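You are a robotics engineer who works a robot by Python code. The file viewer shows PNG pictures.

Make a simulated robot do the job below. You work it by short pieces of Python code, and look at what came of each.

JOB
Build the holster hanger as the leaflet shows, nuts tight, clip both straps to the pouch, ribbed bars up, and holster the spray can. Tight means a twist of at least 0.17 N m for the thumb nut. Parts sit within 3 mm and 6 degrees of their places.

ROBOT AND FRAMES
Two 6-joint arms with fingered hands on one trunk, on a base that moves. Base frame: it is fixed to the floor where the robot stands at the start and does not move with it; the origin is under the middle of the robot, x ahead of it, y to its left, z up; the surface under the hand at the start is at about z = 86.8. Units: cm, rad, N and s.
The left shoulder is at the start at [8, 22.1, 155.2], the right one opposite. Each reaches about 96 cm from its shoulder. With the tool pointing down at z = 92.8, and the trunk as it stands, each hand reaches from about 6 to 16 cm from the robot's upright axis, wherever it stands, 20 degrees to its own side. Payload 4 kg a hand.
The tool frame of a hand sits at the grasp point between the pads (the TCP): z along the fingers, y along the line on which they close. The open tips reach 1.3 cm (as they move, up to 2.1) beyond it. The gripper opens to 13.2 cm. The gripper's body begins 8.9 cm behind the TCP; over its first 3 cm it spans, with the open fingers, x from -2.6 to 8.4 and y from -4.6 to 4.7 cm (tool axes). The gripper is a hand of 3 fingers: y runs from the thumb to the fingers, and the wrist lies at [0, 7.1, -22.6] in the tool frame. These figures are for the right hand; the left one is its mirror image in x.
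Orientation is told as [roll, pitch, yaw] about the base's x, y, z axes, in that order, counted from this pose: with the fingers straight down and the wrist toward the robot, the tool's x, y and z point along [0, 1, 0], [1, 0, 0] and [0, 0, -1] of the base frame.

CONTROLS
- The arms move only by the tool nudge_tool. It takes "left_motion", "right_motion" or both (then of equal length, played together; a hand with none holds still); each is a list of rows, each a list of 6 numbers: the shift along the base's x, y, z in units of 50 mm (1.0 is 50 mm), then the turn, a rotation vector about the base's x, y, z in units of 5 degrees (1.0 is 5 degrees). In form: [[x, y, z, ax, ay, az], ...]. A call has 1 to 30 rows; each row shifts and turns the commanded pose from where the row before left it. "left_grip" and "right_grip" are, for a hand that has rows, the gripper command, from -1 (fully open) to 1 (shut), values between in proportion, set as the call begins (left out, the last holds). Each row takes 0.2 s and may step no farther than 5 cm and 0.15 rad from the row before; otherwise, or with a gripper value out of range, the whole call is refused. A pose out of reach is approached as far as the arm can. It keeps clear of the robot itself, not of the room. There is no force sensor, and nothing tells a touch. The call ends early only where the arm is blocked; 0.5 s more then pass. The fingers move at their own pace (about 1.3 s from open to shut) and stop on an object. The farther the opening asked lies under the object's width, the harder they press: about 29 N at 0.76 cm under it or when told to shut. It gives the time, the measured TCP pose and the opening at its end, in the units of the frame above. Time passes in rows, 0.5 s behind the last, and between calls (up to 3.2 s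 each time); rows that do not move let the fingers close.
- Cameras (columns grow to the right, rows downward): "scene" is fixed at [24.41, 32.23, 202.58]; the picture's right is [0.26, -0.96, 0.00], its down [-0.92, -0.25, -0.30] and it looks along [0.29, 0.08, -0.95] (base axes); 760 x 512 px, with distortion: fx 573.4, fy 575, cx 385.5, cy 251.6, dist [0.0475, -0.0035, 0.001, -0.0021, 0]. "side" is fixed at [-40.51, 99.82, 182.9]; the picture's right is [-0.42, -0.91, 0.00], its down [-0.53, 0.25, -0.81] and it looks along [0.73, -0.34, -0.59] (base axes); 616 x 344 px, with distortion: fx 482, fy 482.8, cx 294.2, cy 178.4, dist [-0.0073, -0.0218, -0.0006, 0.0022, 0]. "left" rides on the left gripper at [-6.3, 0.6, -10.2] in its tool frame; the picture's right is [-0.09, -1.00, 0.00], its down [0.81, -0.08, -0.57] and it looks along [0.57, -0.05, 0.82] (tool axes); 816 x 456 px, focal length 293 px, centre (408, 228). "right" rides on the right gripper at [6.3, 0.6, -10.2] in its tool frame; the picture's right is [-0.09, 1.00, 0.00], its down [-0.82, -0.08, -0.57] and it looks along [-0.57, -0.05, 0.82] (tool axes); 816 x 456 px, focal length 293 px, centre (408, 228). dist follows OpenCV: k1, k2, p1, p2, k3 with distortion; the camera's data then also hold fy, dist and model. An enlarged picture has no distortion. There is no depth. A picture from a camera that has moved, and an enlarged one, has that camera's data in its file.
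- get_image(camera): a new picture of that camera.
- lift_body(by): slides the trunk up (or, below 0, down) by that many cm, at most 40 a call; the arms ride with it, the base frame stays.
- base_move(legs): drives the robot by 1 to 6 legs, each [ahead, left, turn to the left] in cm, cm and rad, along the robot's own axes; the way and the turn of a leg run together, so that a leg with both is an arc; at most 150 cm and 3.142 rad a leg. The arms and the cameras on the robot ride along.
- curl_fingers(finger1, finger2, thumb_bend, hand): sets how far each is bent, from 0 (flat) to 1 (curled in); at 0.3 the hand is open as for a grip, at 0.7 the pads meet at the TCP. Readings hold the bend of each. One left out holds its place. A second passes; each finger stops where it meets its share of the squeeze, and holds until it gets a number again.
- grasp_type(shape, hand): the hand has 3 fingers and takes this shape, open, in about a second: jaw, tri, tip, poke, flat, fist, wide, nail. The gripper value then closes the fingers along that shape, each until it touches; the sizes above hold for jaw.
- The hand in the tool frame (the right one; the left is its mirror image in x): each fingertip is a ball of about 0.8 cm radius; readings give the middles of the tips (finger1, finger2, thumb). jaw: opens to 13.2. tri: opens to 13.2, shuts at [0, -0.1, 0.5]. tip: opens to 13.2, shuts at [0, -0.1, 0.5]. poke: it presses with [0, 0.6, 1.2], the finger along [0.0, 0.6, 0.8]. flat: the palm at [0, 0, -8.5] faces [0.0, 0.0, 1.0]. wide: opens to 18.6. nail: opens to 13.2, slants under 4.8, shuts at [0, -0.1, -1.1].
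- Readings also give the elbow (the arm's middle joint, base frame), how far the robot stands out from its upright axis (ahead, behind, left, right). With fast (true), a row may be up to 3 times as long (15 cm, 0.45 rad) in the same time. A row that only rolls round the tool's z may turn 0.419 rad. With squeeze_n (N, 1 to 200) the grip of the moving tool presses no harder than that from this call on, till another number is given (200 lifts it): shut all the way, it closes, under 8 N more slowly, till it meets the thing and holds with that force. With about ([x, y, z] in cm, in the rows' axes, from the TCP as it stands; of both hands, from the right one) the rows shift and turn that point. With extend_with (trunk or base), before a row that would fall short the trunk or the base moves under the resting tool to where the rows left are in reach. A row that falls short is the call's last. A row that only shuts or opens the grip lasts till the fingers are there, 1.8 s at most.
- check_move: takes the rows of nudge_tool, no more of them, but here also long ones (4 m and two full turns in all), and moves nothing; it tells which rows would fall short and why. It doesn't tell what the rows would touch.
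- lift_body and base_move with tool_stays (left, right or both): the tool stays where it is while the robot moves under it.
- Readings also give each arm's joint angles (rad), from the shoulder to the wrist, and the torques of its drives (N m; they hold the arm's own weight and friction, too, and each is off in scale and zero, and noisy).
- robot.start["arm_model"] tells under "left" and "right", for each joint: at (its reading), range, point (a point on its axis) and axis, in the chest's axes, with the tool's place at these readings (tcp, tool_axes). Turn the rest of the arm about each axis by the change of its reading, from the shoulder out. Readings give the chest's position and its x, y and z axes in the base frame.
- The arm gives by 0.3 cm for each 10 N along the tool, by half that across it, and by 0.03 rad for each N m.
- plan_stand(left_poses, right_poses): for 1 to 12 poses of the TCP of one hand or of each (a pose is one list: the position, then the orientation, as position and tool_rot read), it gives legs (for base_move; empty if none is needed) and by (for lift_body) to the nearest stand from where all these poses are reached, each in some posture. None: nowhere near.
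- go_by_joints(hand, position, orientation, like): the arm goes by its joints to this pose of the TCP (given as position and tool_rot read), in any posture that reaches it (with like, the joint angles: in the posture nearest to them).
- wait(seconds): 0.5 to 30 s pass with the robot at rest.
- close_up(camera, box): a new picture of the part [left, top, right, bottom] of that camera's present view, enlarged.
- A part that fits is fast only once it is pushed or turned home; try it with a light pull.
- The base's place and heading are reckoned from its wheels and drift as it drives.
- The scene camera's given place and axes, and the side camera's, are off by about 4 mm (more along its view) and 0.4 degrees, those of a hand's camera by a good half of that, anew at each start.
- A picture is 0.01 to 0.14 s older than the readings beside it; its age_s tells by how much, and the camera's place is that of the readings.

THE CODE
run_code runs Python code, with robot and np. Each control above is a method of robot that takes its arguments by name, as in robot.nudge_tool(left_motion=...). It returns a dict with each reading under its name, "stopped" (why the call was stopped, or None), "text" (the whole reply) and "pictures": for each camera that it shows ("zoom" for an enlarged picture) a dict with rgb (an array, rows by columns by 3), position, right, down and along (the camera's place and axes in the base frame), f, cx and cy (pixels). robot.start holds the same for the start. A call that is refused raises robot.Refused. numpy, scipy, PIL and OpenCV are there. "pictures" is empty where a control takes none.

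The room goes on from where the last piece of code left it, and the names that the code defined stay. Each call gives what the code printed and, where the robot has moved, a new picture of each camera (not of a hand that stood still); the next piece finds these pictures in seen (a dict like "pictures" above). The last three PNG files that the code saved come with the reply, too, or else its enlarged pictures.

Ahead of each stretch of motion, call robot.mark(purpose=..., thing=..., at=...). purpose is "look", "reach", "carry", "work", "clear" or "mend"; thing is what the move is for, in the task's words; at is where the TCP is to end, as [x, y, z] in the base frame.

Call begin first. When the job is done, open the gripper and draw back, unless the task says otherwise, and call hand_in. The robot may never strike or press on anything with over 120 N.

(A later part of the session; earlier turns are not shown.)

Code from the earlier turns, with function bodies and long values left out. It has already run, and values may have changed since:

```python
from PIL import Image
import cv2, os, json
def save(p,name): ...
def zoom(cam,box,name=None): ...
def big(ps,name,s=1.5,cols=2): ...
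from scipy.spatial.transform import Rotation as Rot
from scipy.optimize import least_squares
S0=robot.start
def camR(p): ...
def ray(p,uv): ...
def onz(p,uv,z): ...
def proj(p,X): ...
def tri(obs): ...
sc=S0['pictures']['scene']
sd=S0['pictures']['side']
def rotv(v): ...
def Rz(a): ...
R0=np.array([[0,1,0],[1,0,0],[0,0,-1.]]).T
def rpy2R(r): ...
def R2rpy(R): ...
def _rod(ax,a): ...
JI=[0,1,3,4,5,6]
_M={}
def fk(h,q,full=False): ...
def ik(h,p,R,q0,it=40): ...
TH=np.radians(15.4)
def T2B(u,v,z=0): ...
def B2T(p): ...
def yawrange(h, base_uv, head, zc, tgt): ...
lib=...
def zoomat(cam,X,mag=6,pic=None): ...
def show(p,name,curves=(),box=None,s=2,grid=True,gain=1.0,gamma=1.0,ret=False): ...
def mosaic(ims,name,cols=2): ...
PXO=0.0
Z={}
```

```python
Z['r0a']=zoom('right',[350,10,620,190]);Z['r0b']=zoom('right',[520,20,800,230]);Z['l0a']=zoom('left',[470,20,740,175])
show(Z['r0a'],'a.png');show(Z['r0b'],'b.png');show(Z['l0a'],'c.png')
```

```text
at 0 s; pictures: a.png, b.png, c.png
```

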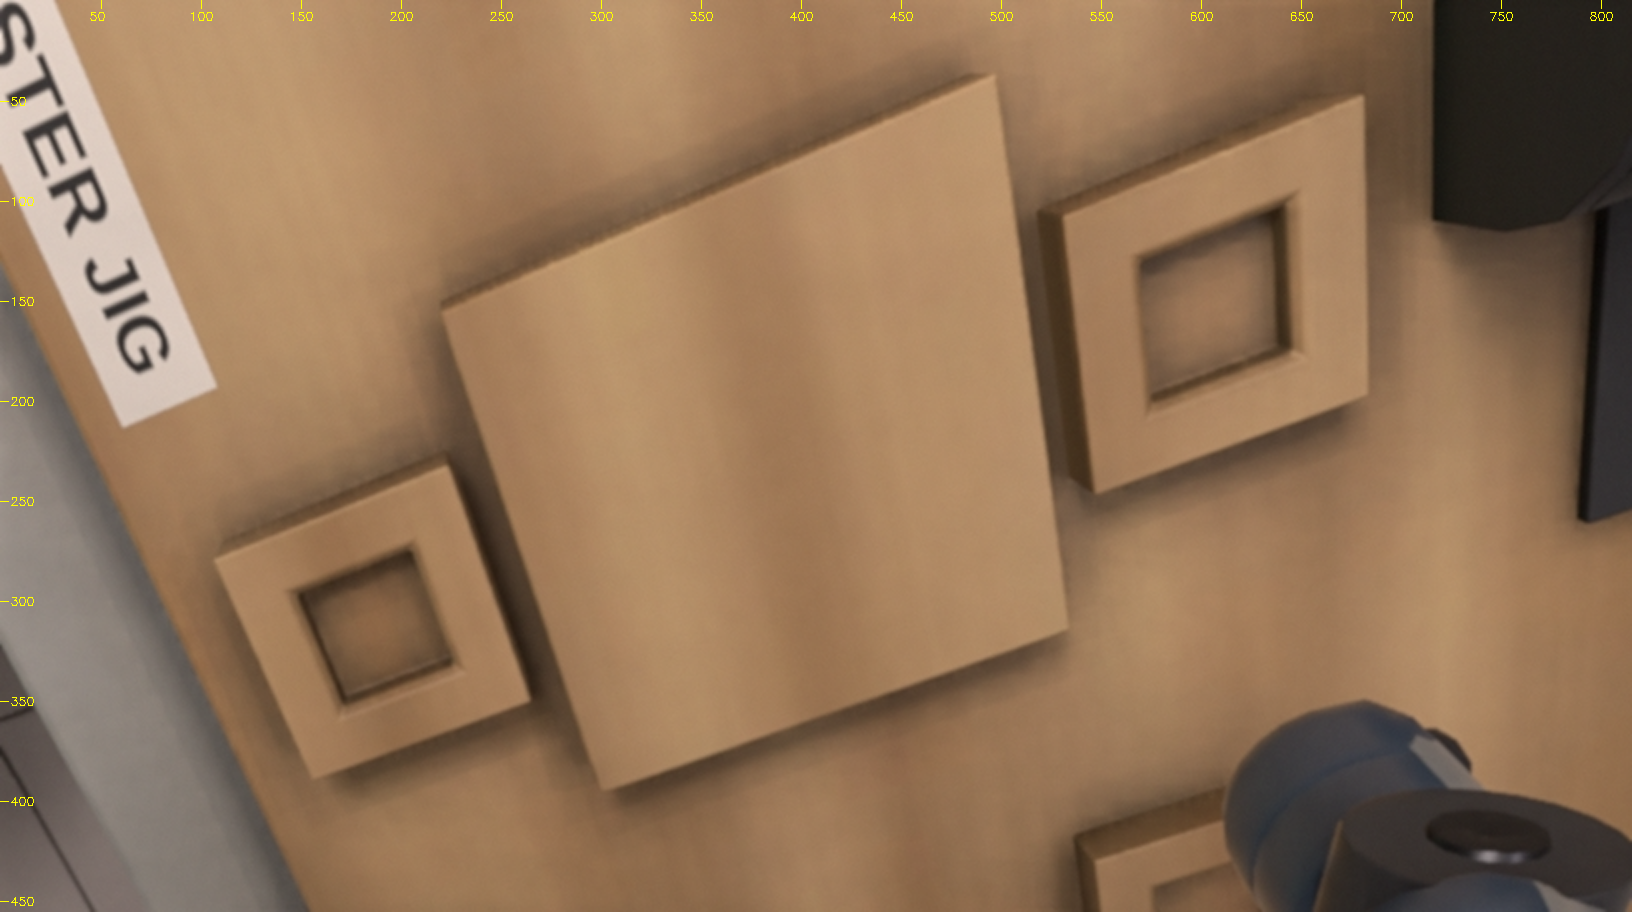

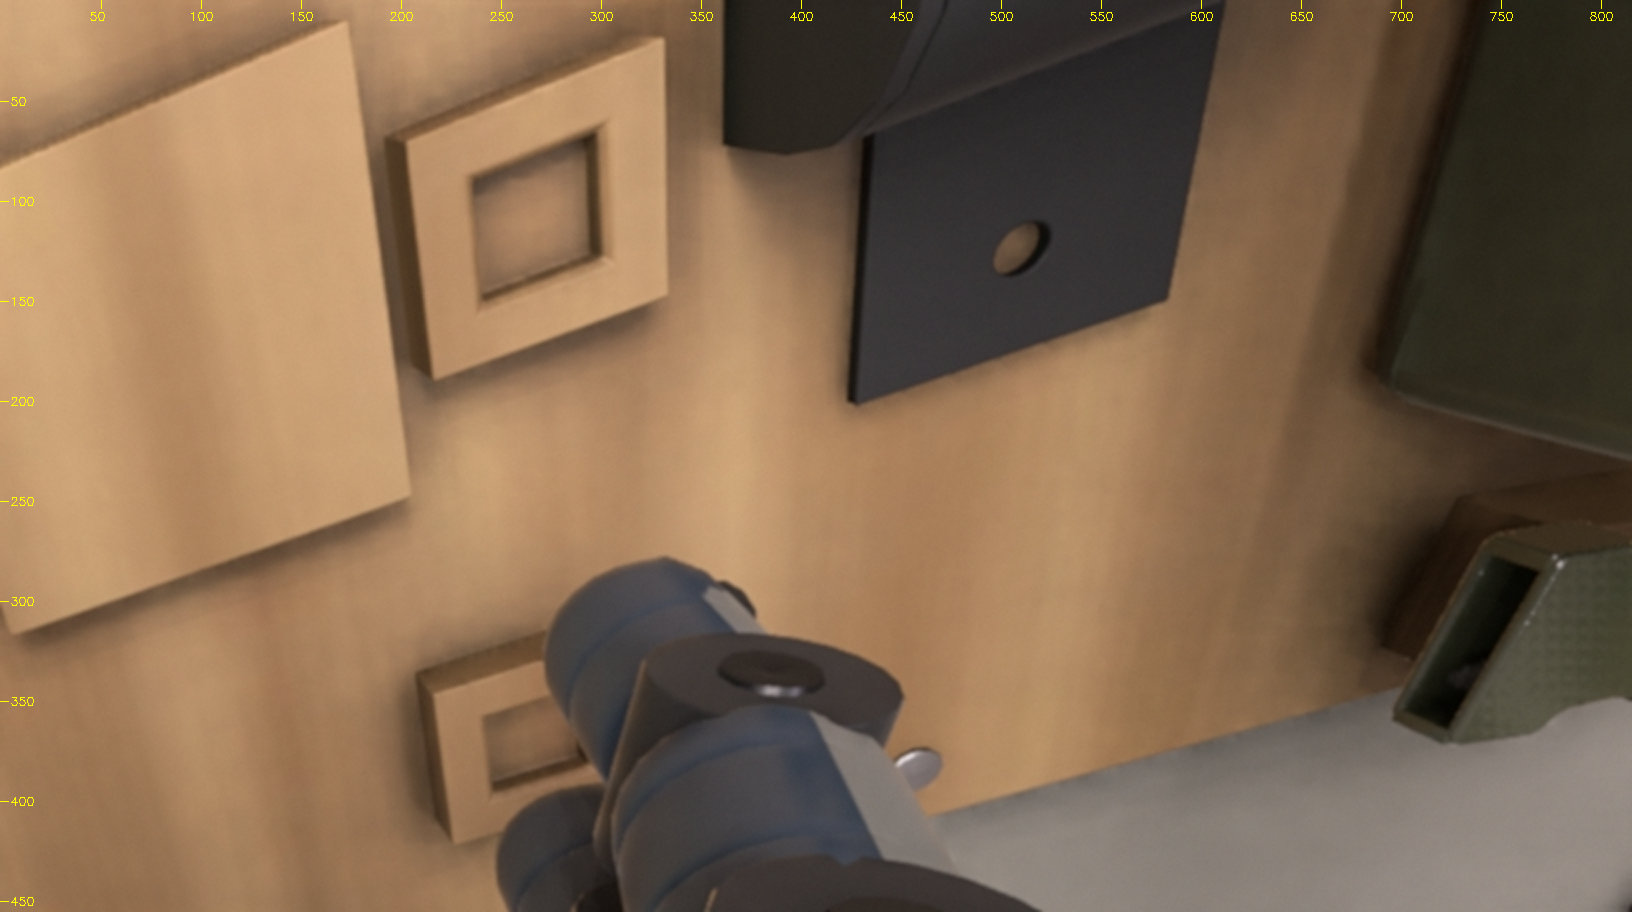

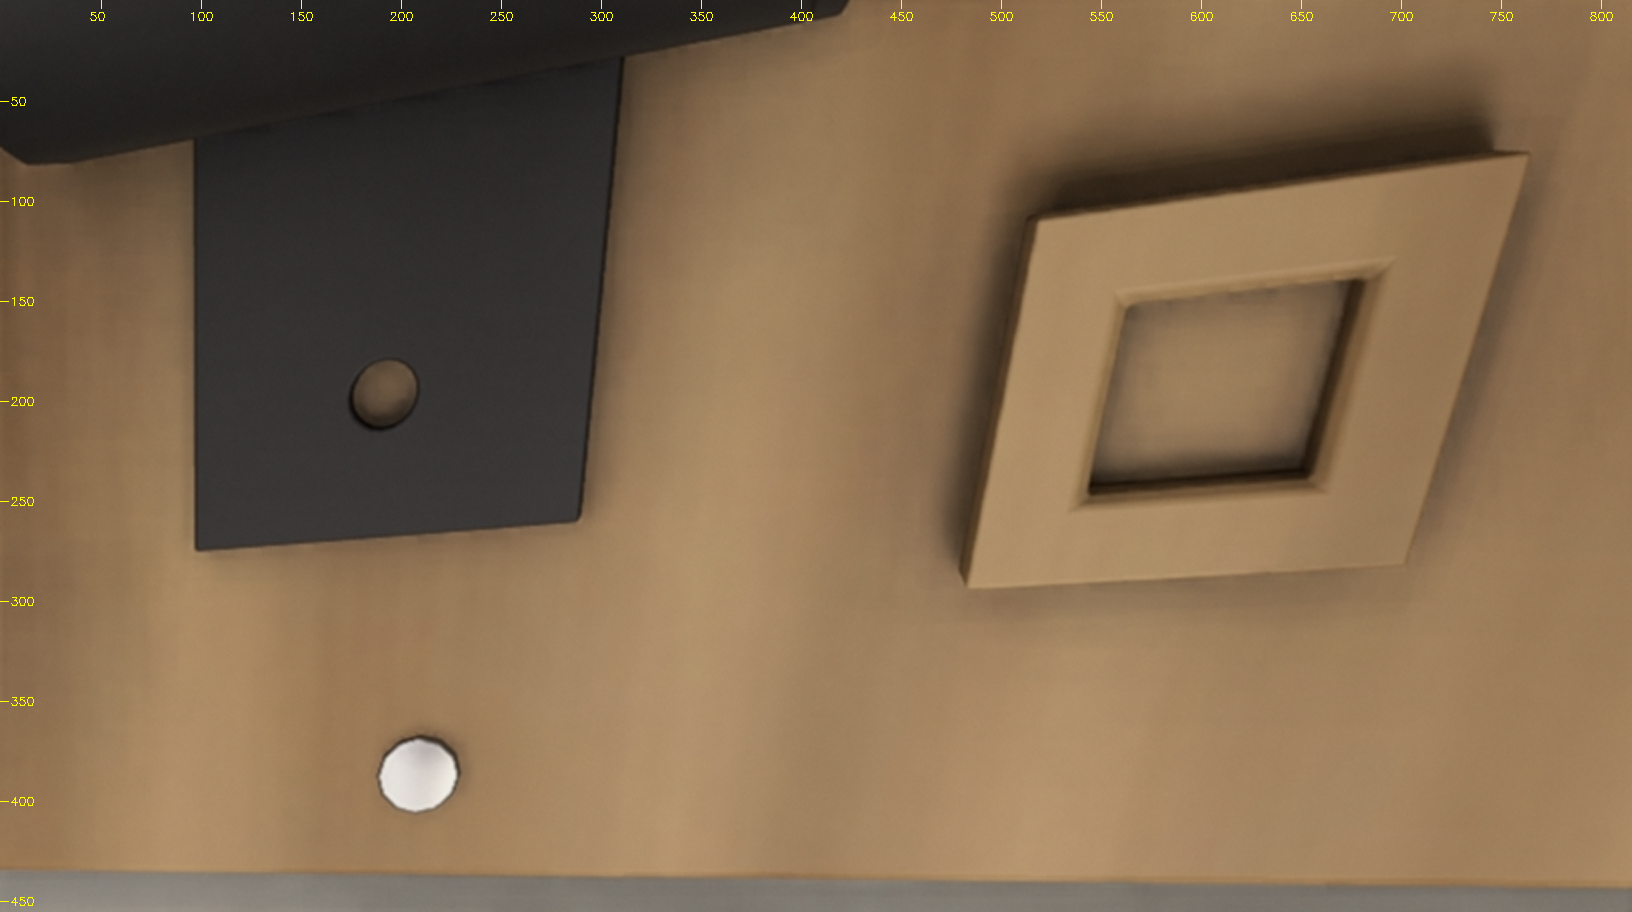

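```python
PXO=-0.5
CL={
'sc_j1':(2,dict(padBL=(427,273),padFL=(457,660),padFR=(862,657),fBL=(563,690),fBR=(765,688),fFR=(784,887),fFL=(580,889),mBL=(505,54),mBR=(701,53),scFR=(1422,888))),
'sd_j1':(2.5,dict(padBL=(538,482),padBR=(725,372),padFR=(967,505),padFL=(779,617),fBL=(847,601),fBR=(941,541),fFR=(1067,611),fFL=(971,671),mBL=(452,379),mBR=(545,324),mFR=(661,389),mFL=(567,444),lBL=(215,538),lBR=(315,478),lFR=(431,547),lFL=(330,606),rBL=(713,257),rFR=(919,261),rFL=(827,313),scFR=(1346,453),ehL=(88,404))),
'sd_j2':(2.5,dict(ehL=(791,673),eBL=(675,660),eFL=(814,742),eBR=(1083,436),eFR=(1223,514),scML=(673,766))),
'r0a':(2,dict(padFL=(443,312),padBL=(994,75),padBR=(1068,629),padFR=(603,791),fFL=(215,561),fBL=(447,464),fBR=(530,701),fFR=(313,779),mFL=(1063,214),mBL=(1364,96),mBR=(1368,394),mFR=(1096,494))),
'r0b':(2,dict(rFL=(435,693),rFR=(454,843),ehR=(1022,248),eFR=(857,405),eBR=(1168,299))),
'l0a':(2,dict(lBR=(1037,220),lFR=(1529,153),lFL=(1405,563),lBL=(968,588),ehL=(385,394),eBL=(196,550),eFL=(579,519),scML=(418,774))),
'sc_p1':(2,dict(w1=(343,612),w2=(597,615),w3=(853,618),w4=(1109,621),w5=(1365,624),sA=(333,775),sB=(1026,315),bA=(636,226),bB=(1257,608),sp1=(1319,898),TF=(872,31))),
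'sd_p1':(2.5,dict(w1=(408,620),w2=(633,502),w3=(849,388),w4=(1058,279),w5=(1260,174),sA=(549,642),sB=(843,100),bA=(449,243),bB=(1190,173),sp1=(1386,347),TF=(510,77))),
'sc_p3':(2,dict(TL=(162,272),TM=(640,247),TR=(1111,280),TF=(574,798),n4=(1355,264),n3=(1334,662),sp2=(1337,863))),
'sd_p3':(2.5,dict(TL=(66,580),TM=(462,379),TR=(861,219),TF=(733,671),n4=(1040,125),n3=(1254,311),sp2=(1361,426))),
'sc_p2':(2,dict(n2=(947,353),n1=(973,689),w6=(1001,578),pbFR=(1146,965))),
'sd_p2':(2.5,dict(n2=(757,303),n1=(984,454),w6=(931,398),pbFR=(1250,574))),
}
def camof(k): return {'sc':'scene','sd':'side','r0':'right','l0':'left'}[k[:2]]
def corr(p,d):
    q=dict(p);R=rotv(d[3:6])@camR(p);q['position']=np.array(p['position'])+d[:3];q['right'],q['down'],q['along']=R.T;return q
names=sorted({n for k in CL for n in CL[k][1]})
X0={}
for n in names:
    ob=[(Z[k],(np.array(CL[k][1][n])+.5)/CL[k][0]) for k in CL if n in CL[k][1]]
    X0[n]=onz(ob[0][0],ob[0][1],88)
groups=[[n for n in names if n[0] in 'fmlr' or n.startswith('pad')],['TL','TM','TR','TF'],['n1','n2','n3','n4'],['sp1','sp2'],['w%d'%i for i in range(1,7)],['sA','sB'],['bA','bB'],['ehL','ehR','eBL','eFL','eBR','eFR'],['scFR','scML']]
cams=['scene','side','right','left']
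def res(x):
    d={c:x[6*i:6*i+6] for i,c in enumerate(cams)};P=dict(zip(names,x[24:].reshape(-1,3)));r=[]
    for k in CL:
        p=corr(Z[k],d[camof(k)]);s,pts=CL[k]
        r+=list(((proj(p,[P[n] for n in pts])-(np.array(list(pts.values()))+.5)/s)/0.7).ravel())
    for c in cams:
        f=1 if c in('scene','side') else 0.55
        r+=list(d[c][:3]/(0.35*f))+list(d[c][3:]/(0.005*f))
    for g in groups:
        z=np.array([P[n][2] for n in g]);r+=list((z-z.mean())/0.005)
    return np.array(r)
sol=least_squares(res,np.r_[np.zeros(24),np.array([X0[n] for n in names]).ravel()],loss='soft_l1')
DC={c:sol.x[6*i:6*i+6] for i,c in enumerate(cams)};P0=dict(zip(names,sol.x[24:].reshape(-1,3)))
print('rms',np.sqrt(np.mean(sol.fun**2)),np.abs(sol.fun).max())
for c in cams: print(c,DC[c][:3],np.degrees(DC[c][3:]))
for n in names: print(n,B2T(P0[n]))
```

```text
rms 0.3755583319817509 2.219258646064597
scene [-0.159  0.221 -0.39 ] [ 0.305 -0.12  -0.015]
side [-0.046  0.029  0.165] [-0.259 -0.059 -0.058]
right [ 0.116 -0.021  0.065] [-0.014  0.008  0.038]
left [-0.043 -0.046 -0.029] [-0.011  0.019 -0.004]
TF [86.437 65.441 88.307]
TL [97.171 74.107 88.307]
TM [97.659 65.285 88.307]
TR [96.936 56.483 88.307]
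bA [82.245 68.965 89.167]
bB [74.963 57.368 89.166]
eBL [75.794  0.525 87.483]
eBR [ 75.83  -13.858  87.484]
eFL [71.441  0.504 87.483]
eFR [ 71.483 -13.869  87.483]
ehL [73.616 -1.06  87.484]
ehR [ 73.643 -12.275  87.483]
fBL [57.122 -7.462 88.173]
fBR [ 57.141 -10.855  88.173]
fFL [53.765 -7.484 88.173]
fFR [ 53.771 -10.847  88.173]
lBL [67.692  1.377 88.173]
lBR [67.725 -2.001 88.173]
lFL [64.327  1.362 88.173]
lFR [64.34  -2.004 88.173]
mBL [68.329 -7.462 88.173]
mBR [ 68.34  -10.819  88.173]
mFL [64.958 -7.436 88.173]
mFR [ 64.975 -10.828  88.173]
n1 [72.882 51.571 88.317]
n2 [79.224 52.444 88.317]
n3 [89.104 51.858 88.317]
n4 [97.245 51.976 88.317]
padBL [64.397 -5.768 88.173]
padBR [ 64.421 -12.509  88.173]
padFL [57.674 -5.78  88.173]
padFR [ 57.692 -12.532  88.172]
pbFR [68.369 48.615 86.625]
rBL [ 67.601 -16.031  88.173]
rFL [ 64.404 -16.237  88.173]
rFR [ 64.387 -19.614  88.173]
sA [71.68  72.814 89.865]
sB [80.2   61.654 89.865]
scFR [ 53.903 -21.791  87.326]
scML [73.02   3.492 87.326]
sp1 [70.194 56.334 87.533]
sp2 [85.471 51.734 87.533]
w1 [75.369 73.784 88.057]
w2 [75.297 69.29  88.057]
w3 [75.233 64.782 88.057]
w4 [75.162 60.276 88.057]
w5 [75.089 55.772 88.057]
w6 [75.051 51.274 88.057]
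at 0 s; pictures: none, as the robot has not moved
```

```python
scc=corr(sc,DC['scene']);sdc=corr(sd,DC['side']);rr=corr(S0['pictures']['right'],DC['right']);ll=corr(S0['pictures']['left'],DC['left'])
X,e=tri([(scc,(446,486)),(rr,(231,36))]);print('estop',X,e)
for uv in [(250,0),(280,60),(303,120),(305,150),(285,175),(250,182),(200,183),(165,175),(85,50),(77,20)]:
    p=onz(rr,uv,X[2]-2);print(uv,p,np.hypot(*p[:2]),B2T(p))
for uv in [(399,505),(405,475),(420,458),(440,453),(540,475),(560,495),(568,510)]:
    p=onz(scc,uv,X[2]-2);print('sc',uv,p,np.hypot(*p[:2]),B2T(p))
# shelf edge: line along v seen by both cameras
for z in (125,130,135,140,145): print(z,B2T(onz(scc,(300,3),z))[0],B2T(onz(sdc,(200,50),z))[0],B2T(onz(sdc,(45,90),z)))
print('leaflet TL',tri([(scc,(478,5)),(sdc,(293,66))]),B2T(tri([(scc,(478,5)),(sdc,(293,66))])[0]))
print('leaflet BL',B2T(tri([(scc,(471,150)),(sdc,(321,148))])[0]))
print('table FR corner',B2T(onz(sdc,(515,152),86)),B2T(onz(rr,(472,407),86)),B2T(onz(rr,(816,350),86)))
print('wall foot',B2T(onz(rr,(360,212),0)),B2T(onz(rr,(100,300),0)))
big([zoom('side',[0,0,300,130]),zoom('side',[400,100,616,344]),zoom('scene',[560,250,760,512]),zoom('scene',[130,265,215,330])],'a.png',1)
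```

```text
estop [15.609 13.309 27.039] [0.124, 0.124]
(250, 0) [21.912 19.608 25.039] 29.404263632458463 [26.333 13.085 25.039]
(280, 60) [24.593  7.491 25.039] 25.70856547483236 [25.699  0.692 25.039]
(303, 120) [25.951 -7.224 25.039] 26.937531283899133 [ 23.101 -13.856  25.039]
(305, 150) [ 23.964 -15.664  25.039] 28.629315682820838 [ 18.944 -21.466  25.039]
(285, 175) [ 15.409 -22.899  25.039] 27.600499129950798 [  8.775 -26.168  25.039]
(250, 182) [  3.608 -24.202  25.039] 24.469597978271125 [ -2.948 -24.291  25.039]
(200, 183) [-12.284 -23.067  25.039] 26.133678002248605 [-17.968 -18.977  25.039]
(165, 175) [-21.747 -19.425  25.039] 29.15911564665958 [-26.124 -12.953  25.039]
(85, 50) [-22.307  14.043  25.039] 26.359546640342565 [-17.777  19.463  25.039]
(77, 20) [-19.803  19.831  25.039] 28.024920512607892 [-13.825  24.377  25.039]
sc (399, 505) [ 7.206 24.612 25.039] 25.644988005409477 [13.483 21.814 25.039]
sc (405, 475) [15.158 24.957 25.039] 29.199667898371036 [21.241 20.036 25.039]
sc (420, 458) [20.674 21.924 25.039] 30.13467772746041 [25.754 15.647 25.039]
sc (440, 453) [23.518 16.666 25.039] 28.82419076703452 [27.099  9.822 25.039]
sc (540, 475) [ 25.504 -12.212  25.039] 28.277073284041606 [ 21.345 -18.546  25.039]
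sc (560, 495) [ 21.91  -18.542  25.039] 28.702839523137406 [ 16.199 -23.695  25.039]
sc (568, 510) [ 18.74  -21.316  25.039] 28.382215024007866 [ 12.406 -25.527  25.039]
125 98.70467274049301 122.39623563830932 [124.538  80.578 125.   ]
130 94.3837183758311 110.77310531722435 [112.73   82.856 130.   ]
135 90.06276401116916 99.14997499613939 [100.923  85.134 135.   ]
140 85.74180964650726 87.52684467505445 [ 89.115  87.412 140.   ]
145 81.42085528184535 75.90371435396948 [ 77.308  89.69  145.   ]
leaflet TL (array([ 96.728,  36.039, 119.575]), [0.045, 0.045]) [102.825   9.058 119.575]
leaflet BL [89.179  7.381 93.259]
table FR corner [ 49.12  -54.055  86.   ] [ 49.704 -56.417  86.   ] [ 96.885 -56.52   86.   ]
wall foot [ 14.445 -59.582   0.   ] [-145.056  -60.379    0.   ]
at 0 s; pictures: a.png
```

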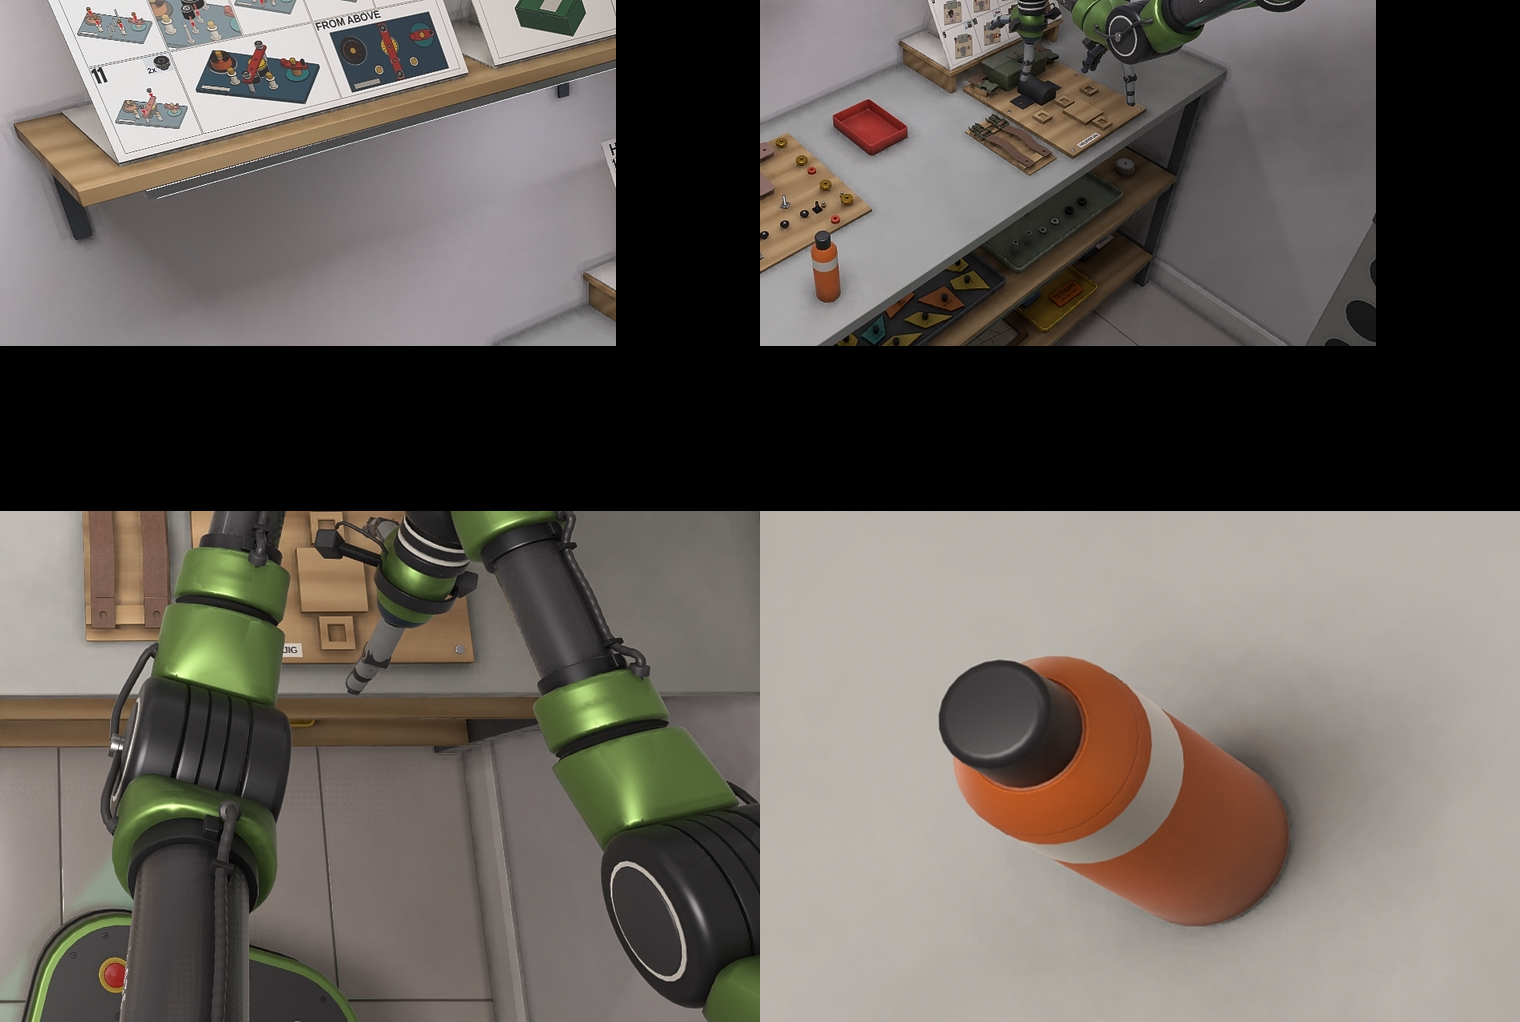

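```python
def ikT(h,base_uv,head,zc,tgt,yawT,R=None,seed=None):
    b=T2B(*base_uv);b[2]=zc;Rb=Rz(head)
    p=Rb.T@(T2B(*tgt)-b);Rt=Rb.T@Rz(TH)@(Rz(np.radians(yawT))@R0 if R is None else R)
    return ikA(h,p,Rt,seed)+(b,Rb)
def ikA(h,p,Rt,seed=None):
    # analytic-ish seed: solve the wrist, then refine
    w=p+Rt@np.array([0,7.1,-22.6]);sh=_M[h]['pt'][1];az=np.arctan2(w[1]-sh[1],w[0]-sh[0])
    fl=Rt@np.array([0,-0.638,0.77]);side=np.dot(fl,[-np.sin(az),np.cos(az),0])
    best=None
    seeds=[seed] if seed is not None else [np.array([az*(1 if h=='left' else -1),0.7,0,1.0,s*0.7,-1.5,t*1.5]) for s in (1,-1) for t in (1,-1)]
    for q0 in seeds:
        q,e,mg=ik(h,p,Rt,q0,30)
        if e<1e-3 and q[5]<0 and q[3]>0 and (best is None or mg>best[2]):
            best=(q,e,mg)
            if mg>0: break
    return best if best else (q,1,-1)
def segs(h,base,head,zc,t,ys):
    out=[];el=[];q=None
    for y in ys:
        q,e,mg,b,Rb=ikT(h,base,head,zc,t,y,seed=q)
        if e<1e-3 and mg>0.06 and q[3]>0.35: out.append(y);el.append(fk(h,q,True)[2][2][2]+zc)
        if e>1e-3 or mg<0: q=None
    sg=[]
    for o in out:
        if sg and o-sg[-1][1]<=11: sg[-1][1]=o
        else: sg.append([o,o])
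    return str(sg)+(' el%d'%min(el) if el else '')
tg=dict(sA=(71.7,72.8,88.5),sp1=(70.2,56.3,88),n1=(72.9,51.6,88),T=(92.5,65.3,88.5),n4=(97.2,52,88),F=(55.45,-9.2,91),M=(66.65,-9.1,91),L=(66,-0.3,91),R=(66,-18,91),Rhi=(66,-18,97))
for base,head,zc in [((17,14),0,135),((17,12),-0.2,135),((17,16),-0.2,140),((17,20),-0.3,140)]:
    print(base,head,zc)
    for n,t in tg.items(): print('  ',n,segs('left',base,head,zc,t,range(-240,241,10)))
```

```text
(17, 14) 0 135
   sA [[-230, -150], [-120, -40], [130, 210], [240, 240]] el101
   sp1 [[-230, -170], [-130, -70], [130, 190], [230, 240]] el98
   n1 [[-240, -170], [-140, -70], [120, 190], [220, 240]] el98
   T [[-210, -170], [-140, -90], [150, 190], [220, 240]] el110
   n4 [[-230, -180], [-150, -100], [130, 180], [210, 240]] el110
   F [[-220, -160], [40, 100], [140, 200]] el99
   M [[-210, -140], [40, 110], [150, 220]] el101
   L [[-240, -240], [-210, -140], [60, 120], [150, 220]] el99
   R [[-220, -130], [20, 110], [140, 230]] el104
   Rhi [[-220, -140], [30, 110], [140, 220]] el106
(17, 12) -0.2 135
   sA [[-230, -150], [-120, -30], [130, 210], [240, 240]] el102
   sp1 [[-220, -160], [-130, -60], [140, 200], [230, 240]] el98
   n1 [[-230, -160], [-130, -70], [130, 200], [230, 240]] el97
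   T [[-220, -160], [-130, -80], [140, 200], [230, 240]] el110
   n4 [[-240, -170], [-150, -80], [120, 190], [210, 240]] el108
   F [[-220, -170], [50, 100], [140, 190]] el97
   M [[-240, -240], [-210, -150], [50, 120], [150, 210]] el99
   L [[-240, -240], [-200, -150], [70, 120], [160, 210]] el97
   R [[-220, -150], [40, 110], [140, 210]] el101
   Rhi [[-220, -160], [50, 110], [140, 200]] el102
(17, 16) -0.2 140
   sA [[-240, -150], [-120, -30], [120, 210], [240, 240]] el105
   sp1 [[-240, -160], [-130, -60], [120, 200], [230, 240]] el102
   n1 [[-240, -170], [-140, -60], [120, 190], [220, 240]] el102
   T [[-220, -160], [-140, -80], [140, 200], [220, 240]] el113
   n4 [[-240, -180], [-150, -90], [120, 180], [210, 240]] el112
   F [[-230, -160], [30, 100], [130, 200]] el103
   M [[-220, -140], [40, 110], [140, 220]] el104
   L [[-240, -240], [-210, -140], [50, 120], [150, 220]] el102
   R [[-220, -130], [10, 110], [140, 230]] el107
   Rhi [[-220, -140], [30, 110], [140, 220]] el108
(17, 20) -0.3 140
   sA [[-230, -150], [-120, -30], [130, 210], [240, 240]] el104
   sp1 [[-240, -160], [-130, -60], [120, 200], [230, 240]] el102
   n1 [[-240, -170], [-140, -70], [120, 190], [220, 240]] el102
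   T [[-240, -170], [-140, -60], [120, 190], [220, 240]] el110
   n4 [[-240, -180], [-150, -70], [100, 180], [210, 240]] el110
   F [[-230, -160], [30, 100], [130, 200]] el103
   M [[-220, -140], [30, 110], [140, 220]] el104
   L [[-240, -240], [-210, -140], [50, 120], [150, 220]] el103
   R [[-230, -120], [0, 110], [130, 240]] el108
   Rhi [[-220, -140], [20, 100], [140, 220]] el109
at 0 s; pictures: none, as the robot has not moved
```

```python
lib2=r'''
ST={'r':S0}
LOG=[]
def upd(r):
    if 'left_position' in r: ST['r']=r; LOG.append({k:v for k,v in r.items() if k not in('pictures','text','arm_model')})
    if r.get('stopped'): print('STOPPED:',r['stopped'])
    return r
def pose(h,r=None):
    r=r or ST['r'];return np.array(r[h+'_position'],float),rpy2R(r[h+'_tool_rot'])
def RT(yaw,roll=0,pitch=0):
    # table-frame yaw (deg); roll about tool y, pitch about tool x (deg)
    return Rz(TH+np.radians(yaw))@R0@rotv([0,np.radians(roll),0])@rotv([np.radians(pitch),0,0])
def yawT(R): return np.degrees(np.arctan2(R[1,1],R[0,1])-TH)
def status(hs=('left','right')):
    r=ST['r']
    for h in hs:
        p,R=pose(h);print(h,'T',B2T(p),'yaw %.2f'%((yawT(R)+180)%360-180),'z',B2T(R[:,2]),'open',r[h+'_opening'],'q',r[h+'_joint angles'],'elb',B2T(np.array(r[h+'_elbow'])).round(0))
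    print('t',r['time_s'],'chest',r['chest position'],'base',r['robot x, y, heading'])
def path(p0,R0_,wps,v=4.0,w=0.14,n=None,ease=True,smooth=True):
    # wps: (pos, R[, extra turn about z in rad that fixes the turning way]); returns poses at equal 0.2 s steps
    P=[np.array(p0,float)];Rs=[R0_]
    for wp in wps:
        p,R=np.array(wp[0],float),wp[1];pa,Ra=P[-1],Rs[-1]
        dz=wp[2] if len(wp)>2 else 0.
        rv=Rot.from_matrix(Rz(-dz)@R@Ra.T).as_rotvec()
        cost=max(np.linalg.norm(p-pa)/v,(np.linalg.norm(rv)+abs(dz))/w,1e-6)
        k=max(int(np.ceil(cost*20)),1)
        for i in range(1,k+1):
            s=i/k;P.append(pa+(p-pa)*s);Rs.append(Rz(dz*s)@rotv(rv*s)@Ra)
    P=np.array(P);N=len(P)-1
    if smooth and len(wps)>1 and N>30:
        from scipy.ndimage import uniform_filter1d
        k=min(15,N//3);ext=np.vstack([2*P[0]-P[k:0:-1],P,2*P[-1]-P[-2:-k-2:-1]])
        P=uniform_filter1d(ext,2*k+1,axis=0)[k:-k]
    m=int(np.ceil(N/20))
    if n is None: n=m+(2 if ease and m>2 else 0)
    sp=np.ones(n)
    if ease and n>4: sp[0]=sp[-1]=0.35;sp[1]=sp[-2]=0.75
    s=np.r_[0,np.cumsum(sp)]/sp.sum()*N
    out=[]
    for x in s:
        i=min(int(x),N-1);f=x-i
        out.append((P[i]*(1-f)+P[i+1]*f,rotv(Rot.from_matrix(Rs[i+1]@Rs[i].T).as_rotvec()*f)@Rs[i]))
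    return out
def rows_of(ps):
    return [list(map(float,np.r_[(b[0]-a[0])/5,np.degrees(Rot.from_matrix(b[1]@a[1].T).as_rotvec())/5])) for a,b in zip(ps[:-1],ps[1:])]
def chest():
    r=ST['r'];return np.array(r['chest position']),Rot.from_matrix(np.array(r['chest axes']).T).as_matrix()
def simulate(h,ps,verbose=False,dz=0):
    c,Rc=chest();c=c+[0,0,dz];q=np.array(ST['r'][h+'_joint angles']);out=[]
    for p,R in ps:
        q,e,mg=ik(h,Rc.T@(p-c),Rc.T@R,q);P=fk(h,q,True)[2]@Rc.T+c
        out.append(np.r_[e,mg,q[JI],B2T(P[2]),B2T(P[4])])
        if verbose: print(np.round(out[-1],2))
    o=np.array(out);print(h,'sim: n',len(ps)-1,'err %.3f margin %.2f elbowq %.2f elbow z %.0f maxdq %.2f'%(o[:,0].max(),o[:,1].min(),o[:,4].min(),o[:,10].min(),np.abs(np.diff(o[:,2:8],axis=0)).max()),'end q',o[-1,2:8].round(2))
    return o
'''
exec(lib2)
CMD={h:pose(h) for h in ('left','right')}
STAND=T2B(17.3,6);HEAD=-0.1;DZ=-17
def pre(p,R):  # pose now that becomes (p,R) after the drive and the trunk's descent
    return Rz(-HEAD)@(p-STAND)-[0,0,DZ],Rz(-HEAD)@R
pL,RL=pre(T2B(75,62,98),RT(-100));pR,RR=pre(T2B(58,-36,92),RT(-170))
print(B2T(pL),B2T(pR))
p0,Ra=CMD['left'];psL=path(p0,Ra,[(T2B(70,14,108),RT(-35,0,20)),(pL,RL)],n=24)
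simulate('left',psL,True)
p0,Ra=CMD['right'];psR=path(p0,Ra,[(T2B(54,-15,100),RT(-75)),(pR,RR)],n=24)
simulate('right',psR,True);
print(RT(-15.4,0,28.6)-CMD['left'][1])
```

```text
[ 51.821  61.481 115.   ] [ 44.69  -37.727 109.   ]
[  0.     0.2    0.     0.66   0.95  -0.    -1.81  -0.    38.52  12.35 127.77  71.63   3.27 125.36]
[  0.     0.16   0.01   0.68   0.93  -0.01  -1.85  -0.02  39.04  12.37 128.25  72.2    3.5  125.79]
[  0.     0.09   0.02   0.72   0.88  -0.04  -1.92  -0.07  40.18  12.41 129.37  73.42   3.93 126.6 ]
[  0.     0.01   0.03   0.78   0.79  -0.09  -2.    -0.14  41.76  12.41 131.11  75.02   4.4  127.42]
[  0.    -0.05   0.04   0.85   0.68  -0.14  -2.06  -0.21  43.42  12.36 133.22  76.57   4.78 127.93]
[  0.    -0.07   0.05   0.94   0.51  -0.2   -2.08  -0.27  45.31  12.24 136.11  78.01   5.08 128.14]
[  0.03  -0.06   0.06   1.05   0.28  -0.26  -2.07  -0.32  47.25  12.09 139.89  78.93   5.4  128.23]
[  0.13  -0.16   0.07   1.05   0.28  -0.33  -2.17  -0.39  47.32  12.3  139.93  79.05   5.81 128.31]
[  0.18  -0.25   0.07   1.05   0.28  -0.41  -2.25  -0.47  47.31  12.54 139.81  79.05   6.27 128.08]
[  0.12  -0.24   0.1    1.05   0.28  -0.51  -2.24  -0.59  47.39  13.3  139.68  79.21   7.75 127.82]
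[  0.    -0.28   0.13   0.91   0.57  -0.66  -2.29  -0.83  45.11  14.92 135.02  78.5   10.39 128.04]
[  0.    -0.31   0.18   0.77   0.85  -0.8   -2.31  -1.06  42.24  16.54 130.86  76.44  13.35 128.83]
[  0.    -0.28   0.22   0.68   1.04  -0.89  -2.28  -1.24  40.    17.98 128.34  74.36  16.38 129.6 ]
[  0.    -0.22   0.27   0.61   1.19  -0.94  -2.23  -1.4   38.06  19.32 126.52  72.26  19.48 130.38]
[  0.    -0.16   0.33   0.55   1.31  -0.97  -2.17  -1.53  36.33  20.59 125.15  70.15  22.64 131.15]
[  0.    -0.09   0.39   0.5    1.41  -0.97  -2.1   -1.66  34.77  21.8  124.11  68.03  25.87 131.91]
[  0.    -0.01   0.46   0.47   1.49  -0.95  -2.02  -1.77  33.38  22.98 123.32  65.92  29.17 132.66]
[  0.     0.06   0.53   0.44   1.56  -0.92  -1.95  -1.88  32.17  24.15 122.76  63.81  32.53 133.39]
[  0.     0.14   0.6    0.42   1.61  -0.87  -1.87  -1.98  31.15  25.34 122.39  61.71  35.96 134.12]
[  0.     0.21   0.68   0.41   1.65  -0.81  -1.8   -2.09  30.31  26.58 122.2   59.62  39.46 134.83]
[  0.     0.28   0.76   0.41   1.67  -0.73  -1.73  -2.19  29.64  27.92 122.2   57.55  43.02 135.52]
[  0.     0.34   0.85   0.42   1.68  -0.65  -1.67  -2.29  29.12  29.4  122.37  55.51  46.64 136.2 ]
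[  0.     0.4    0.93   0.44   1.67  -0.56  -1.61  -2.4   28.72  31.04 122.74  53.49  50.32 136.86]
[  0.     0.44   0.99   0.46   1.65  -0.49  -1.57  -2.48  28.48  32.39 123.14  51.99  53.12 137.34]
[  0.     0.45   1.02   0.47   1.64  -0.45  -1.56  -2.52  28.37  33.05 123.38  51.3   54.43 137.56]
left sim: n 24 err 0.183 margin -0.31 elbowq 0.28 elbow z 122 maxdq 0.29 end q [ 1.02  0.47  1.64 -0.45 -1.56 -2.52]
[  0.     0.01  -0.47   0.8    0.57   0.32  -1.99   0.51  30.76 -17.56 131.73  62.86 -11.12 121.14]
[  0.     0.01  -0.46   0.78   0.61   0.35  -2.     0.55  30.36 -17.86 131.17  62.7  -11.62 121.19]
[  0.    -0.    -0.44   0.74   0.68   0.39  -2.01   0.63  29.55 -18.48 130.11  62.31 -12.69 121.31]
[  0.     0.    -0.42   0.7    0.77   0.45  -2.01   0.75  28.51 -19.24 128.87  61.72 -14.09 121.47]
[  0.     0.01  -0.4    0.66   0.84   0.51  -1.99   0.86  27.48 -19.93 127.76  61.04 -15.43 121.63]
[  0.     0.03  -0.38   0.62   0.92   0.56  -1.97   0.97  26.45 -20.57 126.77  60.28 -16.72 121.79]
[  0.     0.06  -0.36   0.58   0.99   0.6   -1.95   1.08  25.42 -21.15 125.85  59.46 -17.94 121.95]
[  0.     0.09  -0.34   0.54   1.05   0.64  -1.91   1.18  24.38 -21.67 125.    58.57 -19.08 122.11]
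[  0.     0.13  -0.33   0.51   1.12   0.66  -1.87   1.28  23.33 -22.13 124.22  57.62 -20.15 122.27]
[  0.     0.17  -0.31   0.47   1.18   0.69  -1.83   1.38  22.27 -22.54 123.5   56.63 -21.13 122.43]
[  0.     0.21  -0.29   0.44   1.25   0.7   -1.8    1.47  21.05 -23.02 122.73  55.45 -22.38 122.77]
[  0.     0.23  -0.26   0.39   1.33   0.71  -1.77   1.57  19.63 -23.62 121.93  54.   -24.09 123.37]
[  0.     0.26  -0.22   0.35   1.41   0.71  -1.75   1.66  18.22 -24.18 121.22  52.48 -25.85 124.05]
[  0.     0.28  -0.19   0.31   1.49   0.71  -1.73   1.74  16.91 -24.65 120.63  50.95 -27.51 124.73]
[  0.     0.31  -0.15   0.28   1.56   0.7   -1.7    1.83  15.67 -25.04 120.13  49.44 -29.07 125.4 ]
[  0.     0.33  -0.11   0.25   1.62   0.69  -1.68   1.91  14.53 -25.36 119.71  47.94 -30.55 126.08]
[  0.     0.36  -0.08   0.22   1.68   0.67  -1.65   1.99  13.48 -25.61 119.37  46.49 -31.93 126.75]
[  0.     0.38  -0.05   0.19   1.73   0.65  -1.63   2.07  12.52 -25.82 119.08  45.07 -33.22 127.43]
[  0.     0.4   -0.01   0.17   1.78   0.62  -1.6    2.15  11.66 -25.98 118.85  43.71 -34.43 128.11]
[  0.     0.43   0.02   0.15   1.83   0.59  -1.58   2.22  10.91 -26.12 118.66  42.41 -35.57 128.78]
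[  0.     0.45   0.06   0.14   1.87   0.56  -1.56   2.3   10.26 -26.23 118.51  41.17 -36.65 129.46]
[  0.     0.47   0.09   0.13   1.9    0.52  -1.54   2.38   9.72 -26.34 118.4   40.02 -37.66 130.14]
[  0.     0.48   0.12   0.12   1.94   0.48  -1.53   2.46   9.29 -26.46 118.32  38.95 -38.63 130.81]
[  0.     0.49   0.14   0.11   1.96   0.44  -1.52   2.52   9.04 -26.55 118.28  38.21 -39.33 131.32]
[  0.     0.46   0.15   0.11   1.97   0.43  -1.51   2.54   8.95 -26.6  118.27  37.88 -39.65 131.56]
right sim: n 24 err 0.000 margin -0.00 elbowq 0.57 elbow z 118 maxdq 0.11 end q [ 0.15  0.11  1.97  0.43 -1.51  2.54]
[[ 0.     0.    -0.958]
 [ 0.    -0.    -0.001]
 [-0.001 -0.958 -0.   ]]
at 0 s; pictures: none, as the robot has not moved
```

```python
pL,RL=pre(T2B(75,62,98),RT(-100));pR,RR=pre(T2B(60,-32,92),RT(-172,-25))
print(B2T(pL),B2T(pR))
p0,Ra=CMD['left'];psL=path(p0,Ra,[(T2B(66,26,108),RT(-52,0,-18)),(pL,RL)],n=26)
oL=simulate('left',psL)
p0,Ra=CMD['right'];psR=path(p0,Ra,[(T2B(54,-14,100),RT(-65,0,-4)),(pR,RR)],n=26)
oR=simulate('right',psR);print(oR[-1])
rl,rr_=rows_of(psL),rows_of(psR)
print(np.linalg.norm(np.array(rl)[:,:3],axis=1).max()*5,np.radians(np.linalg.norm(np.array(rr_)[:,3:],axis=1).max()*5))
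print(robot.check_move(left_motion=rl,right_motion=rr_)['text'])
```

```text
[ 51.821  61.481 115.   ] [ 46.28  -33.547 109.   ]
left sim: n 26 err 0.000 margin -0.10 elbowq 0.95 elbow z 122 maxdq 0.13 end q [ 1.02  0.47  1.64 -0.45 -1.56 -2.52]
right sim: n 26 err 0.000 margin -0.01 elbowq 0.57 elbow z 119 maxdq 0.11 end q [ 0.22  0.23  1.75  0.73 -1.6   2.74]
[  0.      0.258   0.218   0.228   1.747   0.733  -1.6     2.744  12.566 -29.083 119.467  41.672 -44.492 129.441]
2.7081862935200265 0.11128759179901743
left hand would fall short: row 5, 6, 7, 8, 9, 10, 11, 12, 13, 16 (row 5: joint 5 at its end (1 is at the shoulder); short by 0.9 cm and 0.017 rad; another posture of the arm reaches the last pose; with extend_with the robot looks for a place from which the rows are in reach)
right hand would fall short: row 3 (row 3: joint 5 at its end (1 is at the shoulder); short by 0.8 cm and 0.105 rad; another posture of the arm reaches the last pose; with extend_with the robot looks for a place from which the rows are in reach)
left fingertips at the last pose, as now bent (base frame): [[33.8, 65.4, 114.6], [36.1, 65.9, 114.6], [32.1, 80.2, 114.7]]
right fingertips at the last pose, as now bent (base frame): [[47.3, -24.5, 108.2], [46.3, -22.6, 109.2], [59.8, -16.3, 108.8]]
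at 0 s; pictures: scene, side
```

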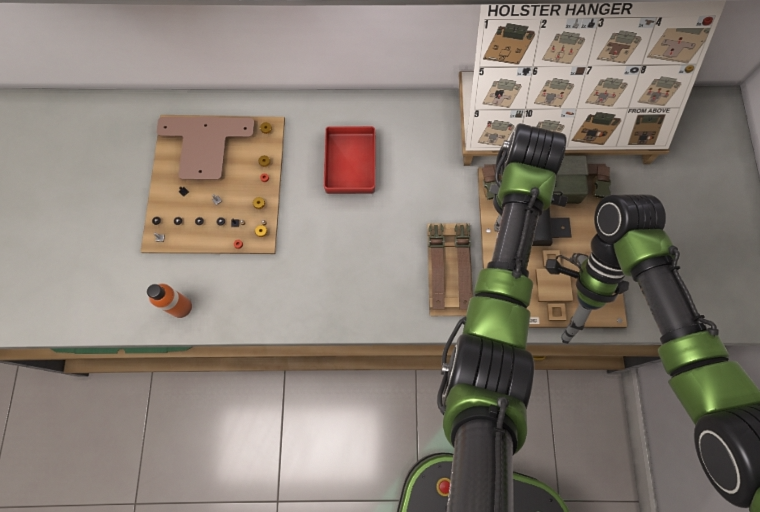

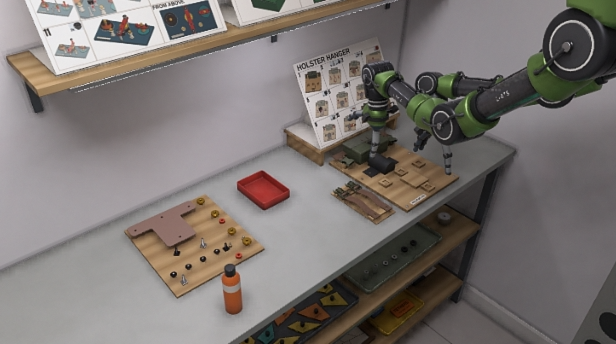

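```python
def jpath(h,start,end,n,qseed=None,bump=None):
    c,Rc=chest();q0=np.array(ST['r'][h+'_joint angles'])
    q0,e,mg=ik(h,Rc.T@(start[0]-c),Rc.T@start[1],q0)
    q1,e,mg=ikA(h,Rc.T@(end[0]-c),Rc.T@end[1],qseed);assert e<1e-3 and mg>0,(e,mg,q1)
    sp=np.ones(n);sp[0]=sp[-1]=.35;sp[1]=sp[-2]=.75;s=np.r_[0,np.cumsum(sp)]/sp.sum();out=[]
    for x in s:
        q=q0+(q1-q0)*x
        if bump is not None: q=q+np.array(bump)*np.sin(np.pi*x)
        p,R=fk(h,q);out.append((Rc@p+c,Rc@R))
    out[0]=start;out[-1]=end
    return out
psL=jpath('left',CMD['left'],(pL,RL),26);psR=jpath('right',CMD['right'],(pR,RR),26,bump=[0,0,0,0,0,0.12,0])
for a,b in list(zip(psL,psR))[::3]: print(B2T(a[0]).round(1),B2T(a[1][:,2]).round(2),B2T(b[0]).round(1),B2T(b[1][:,2]).round(2))
rl,rr_=rows_of(psL),rows_of(psR)
print(np.linalg.norm(np.array(rl)[:,:3],axis=1).max()*5,np.radians(np.linalg.norm(np.array(rr_)[:,3:],axis=1).max()*5))
print(robot.check_move(left_motion=rl,right_motion=rr_)['text'])
```

```text
[ 76.1   2.1 102.2] [ 0.46 -0.13 -0.88] [56.  -9.3 98.6] [-0. -0. -1.]
[ 78.    6.5 103.5] [ 0.49 -0.2  -0.85] [ 57.9 -13.   98.4] [ 0.06 -0.07 -1.  ]
[ 79.5  13.3 105.5] [ 0.51 -0.27 -0.81] [ 59.4 -18.3  98.6] [ 0.08 -0.15 -0.98]
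[ 79.3  20.7 107.2] [ 0.5  -0.31 -0.8 ] [ 59.3 -23.1  99.2] [ 0.05 -0.2  -0.98]
[ 77.5  28.5 108.7] [ 0.47 -0.33 -0.82] [ 58.  -27.2 100.2] [-0.02 -0.19 -0.98]
[ 74.1  36.4 110. ] [ 0.41 -0.3  -0.86] [ 55.8 -30.3 101.5] [-0.09 -0.11 -0.99]
[ 69.2  44.4 111.2] [ 0.32 -0.24 -0.91] [ 53.1 -32.3 103.1] [-0.14  0.01 -0.99]
[ 62.8  52.1 112.6] [ 0.21 -0.15 -0.97] [ 50.2 -33.3 105.2] [-0.15  0.17 -0.97]
[ 55.   59.1 114.2] [ 0.06 -0.04 -1.  ] [ 47.3 -33.6 107.9] [-0.12  0.35 -0.93]
3.603722756912121 0.12301313612312573
every row is in reach
left fingertips at the last pose, as now bent (base frame): [[33.7, 65.4, 114.6], [36.1, 65.9, 114.6], [32.0, 80.3, 114.7]]
right fingertips at the last pose, as now bent (base frame): [[47.3, -24.5, 108.2], [46.3, -22.6, 109.2], [59.8, -16.3, 108.8]]
at 0 s; pictures: scene, side
```

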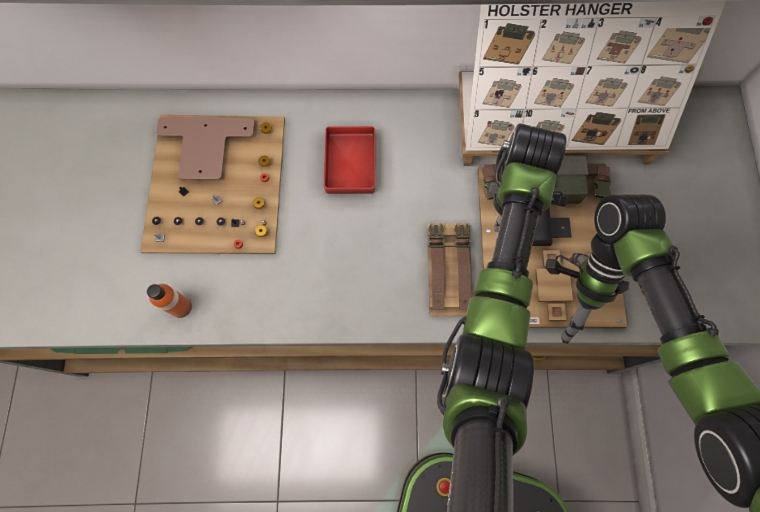

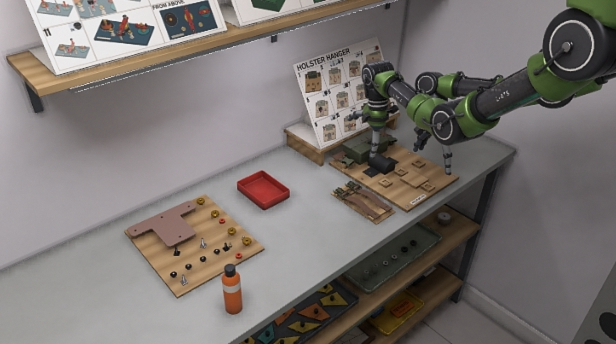

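```python
robot.mark(purpose='reach',thing='silver bolt',at=list(map(float,T2B(75,62,98))))
r=upd(robot.grasp_type(shape='tip',hand='left'));print(r['left_fingertips'],r['left_opening'],r['left_bend'])
r=upd(robot.nudge_tool(left_motion=rl,right_motion=rr_,left_grip=0.6))
print(r['text'])
CMD['left']=(pL,RL);CMD['right']=(pR,RR)
def err(h):
    p,R=pose(h);return (p-CMD[h][0]).round(2),Rot.from_matrix(R@CMD[h][1].T).as_rotvec().round(4)
print(err('left'),err('right'))
```

```text
[[-1.16, 7.38, 0.46], [1.2, 7.4, 0.51], [0.04, -7.47, 0.51]] 13.19 [0.3, 0.3, 0.3]
time_s: 7.5
left_position: [33.61, 72.83, 115.18]
left_tool_rot: [0.0, 0.0, -1.379]
left_opening: 2.66
left_shape: tip
left_bend: [0.62, 0.62, 0.62]
left_fingertips: [[-1.2, 2.12, 0.53], [1.28, 2.07, 0.45], [-0.03, -2.19, 0.42]]
left_joint angles: [1.021, 0.456, 0.0, 1.662, -0.449, -1.564, -2.525]
left_joint torques: [0.24, 17.91, -0.21, 7.95, -0.21, 0.39, -0.15]
left_elbow: [18.12, 39.11, 123.24]
right_position: [53.27, -20.14, 109.09]
right_tool_rot: [-0.43, -0.005, -2.637]
right_opening: 13.18
right_shape: jaw
right_bend: [0.3, 0.3, 0.3]
right_fingertips: [[1.2, 7.41, 0.55], [-1.22, 7.37, 0.53], [0.01, -7.45, 0.42]]
right_joint angles: [0.222, 0.216, 0.0, 1.77, 0.73, -1.611, 2.747]
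right_joint torques: [-0.6, 17.64, 0.39, 9.0, 0.29, 0.64, -0.01]
right_elbow: [19.44, -24.64, 119.28]
left joints allow a turn about the tool's z of: [0.524, -0.873]
right joints allow a turn about the tool's z of: [0.175, -0.873]
trunk travel left (down, up): [-80.5, 3.5]
robot x, y, heading: [0.05, -0.24, -0.002]
stands out: [61.1, 29.0, 79.3, 37.8]
chest position: [0.27, 0.16, 155.21]
chest axes: [[1.0, 0.0, -0.0021], [0.0, 1.0, -0.0009], [0.0021, 0.0009, 1.0]]
(array([-0.02, -0.2 ,  0.18]), array([ 0.   ,  0.   , -0.003])) (array([-0.26, -0.09,  0.09]), array([-0.008,  0.001, -0.004]))
at 8 s; pictures: scene, right, left, side
```

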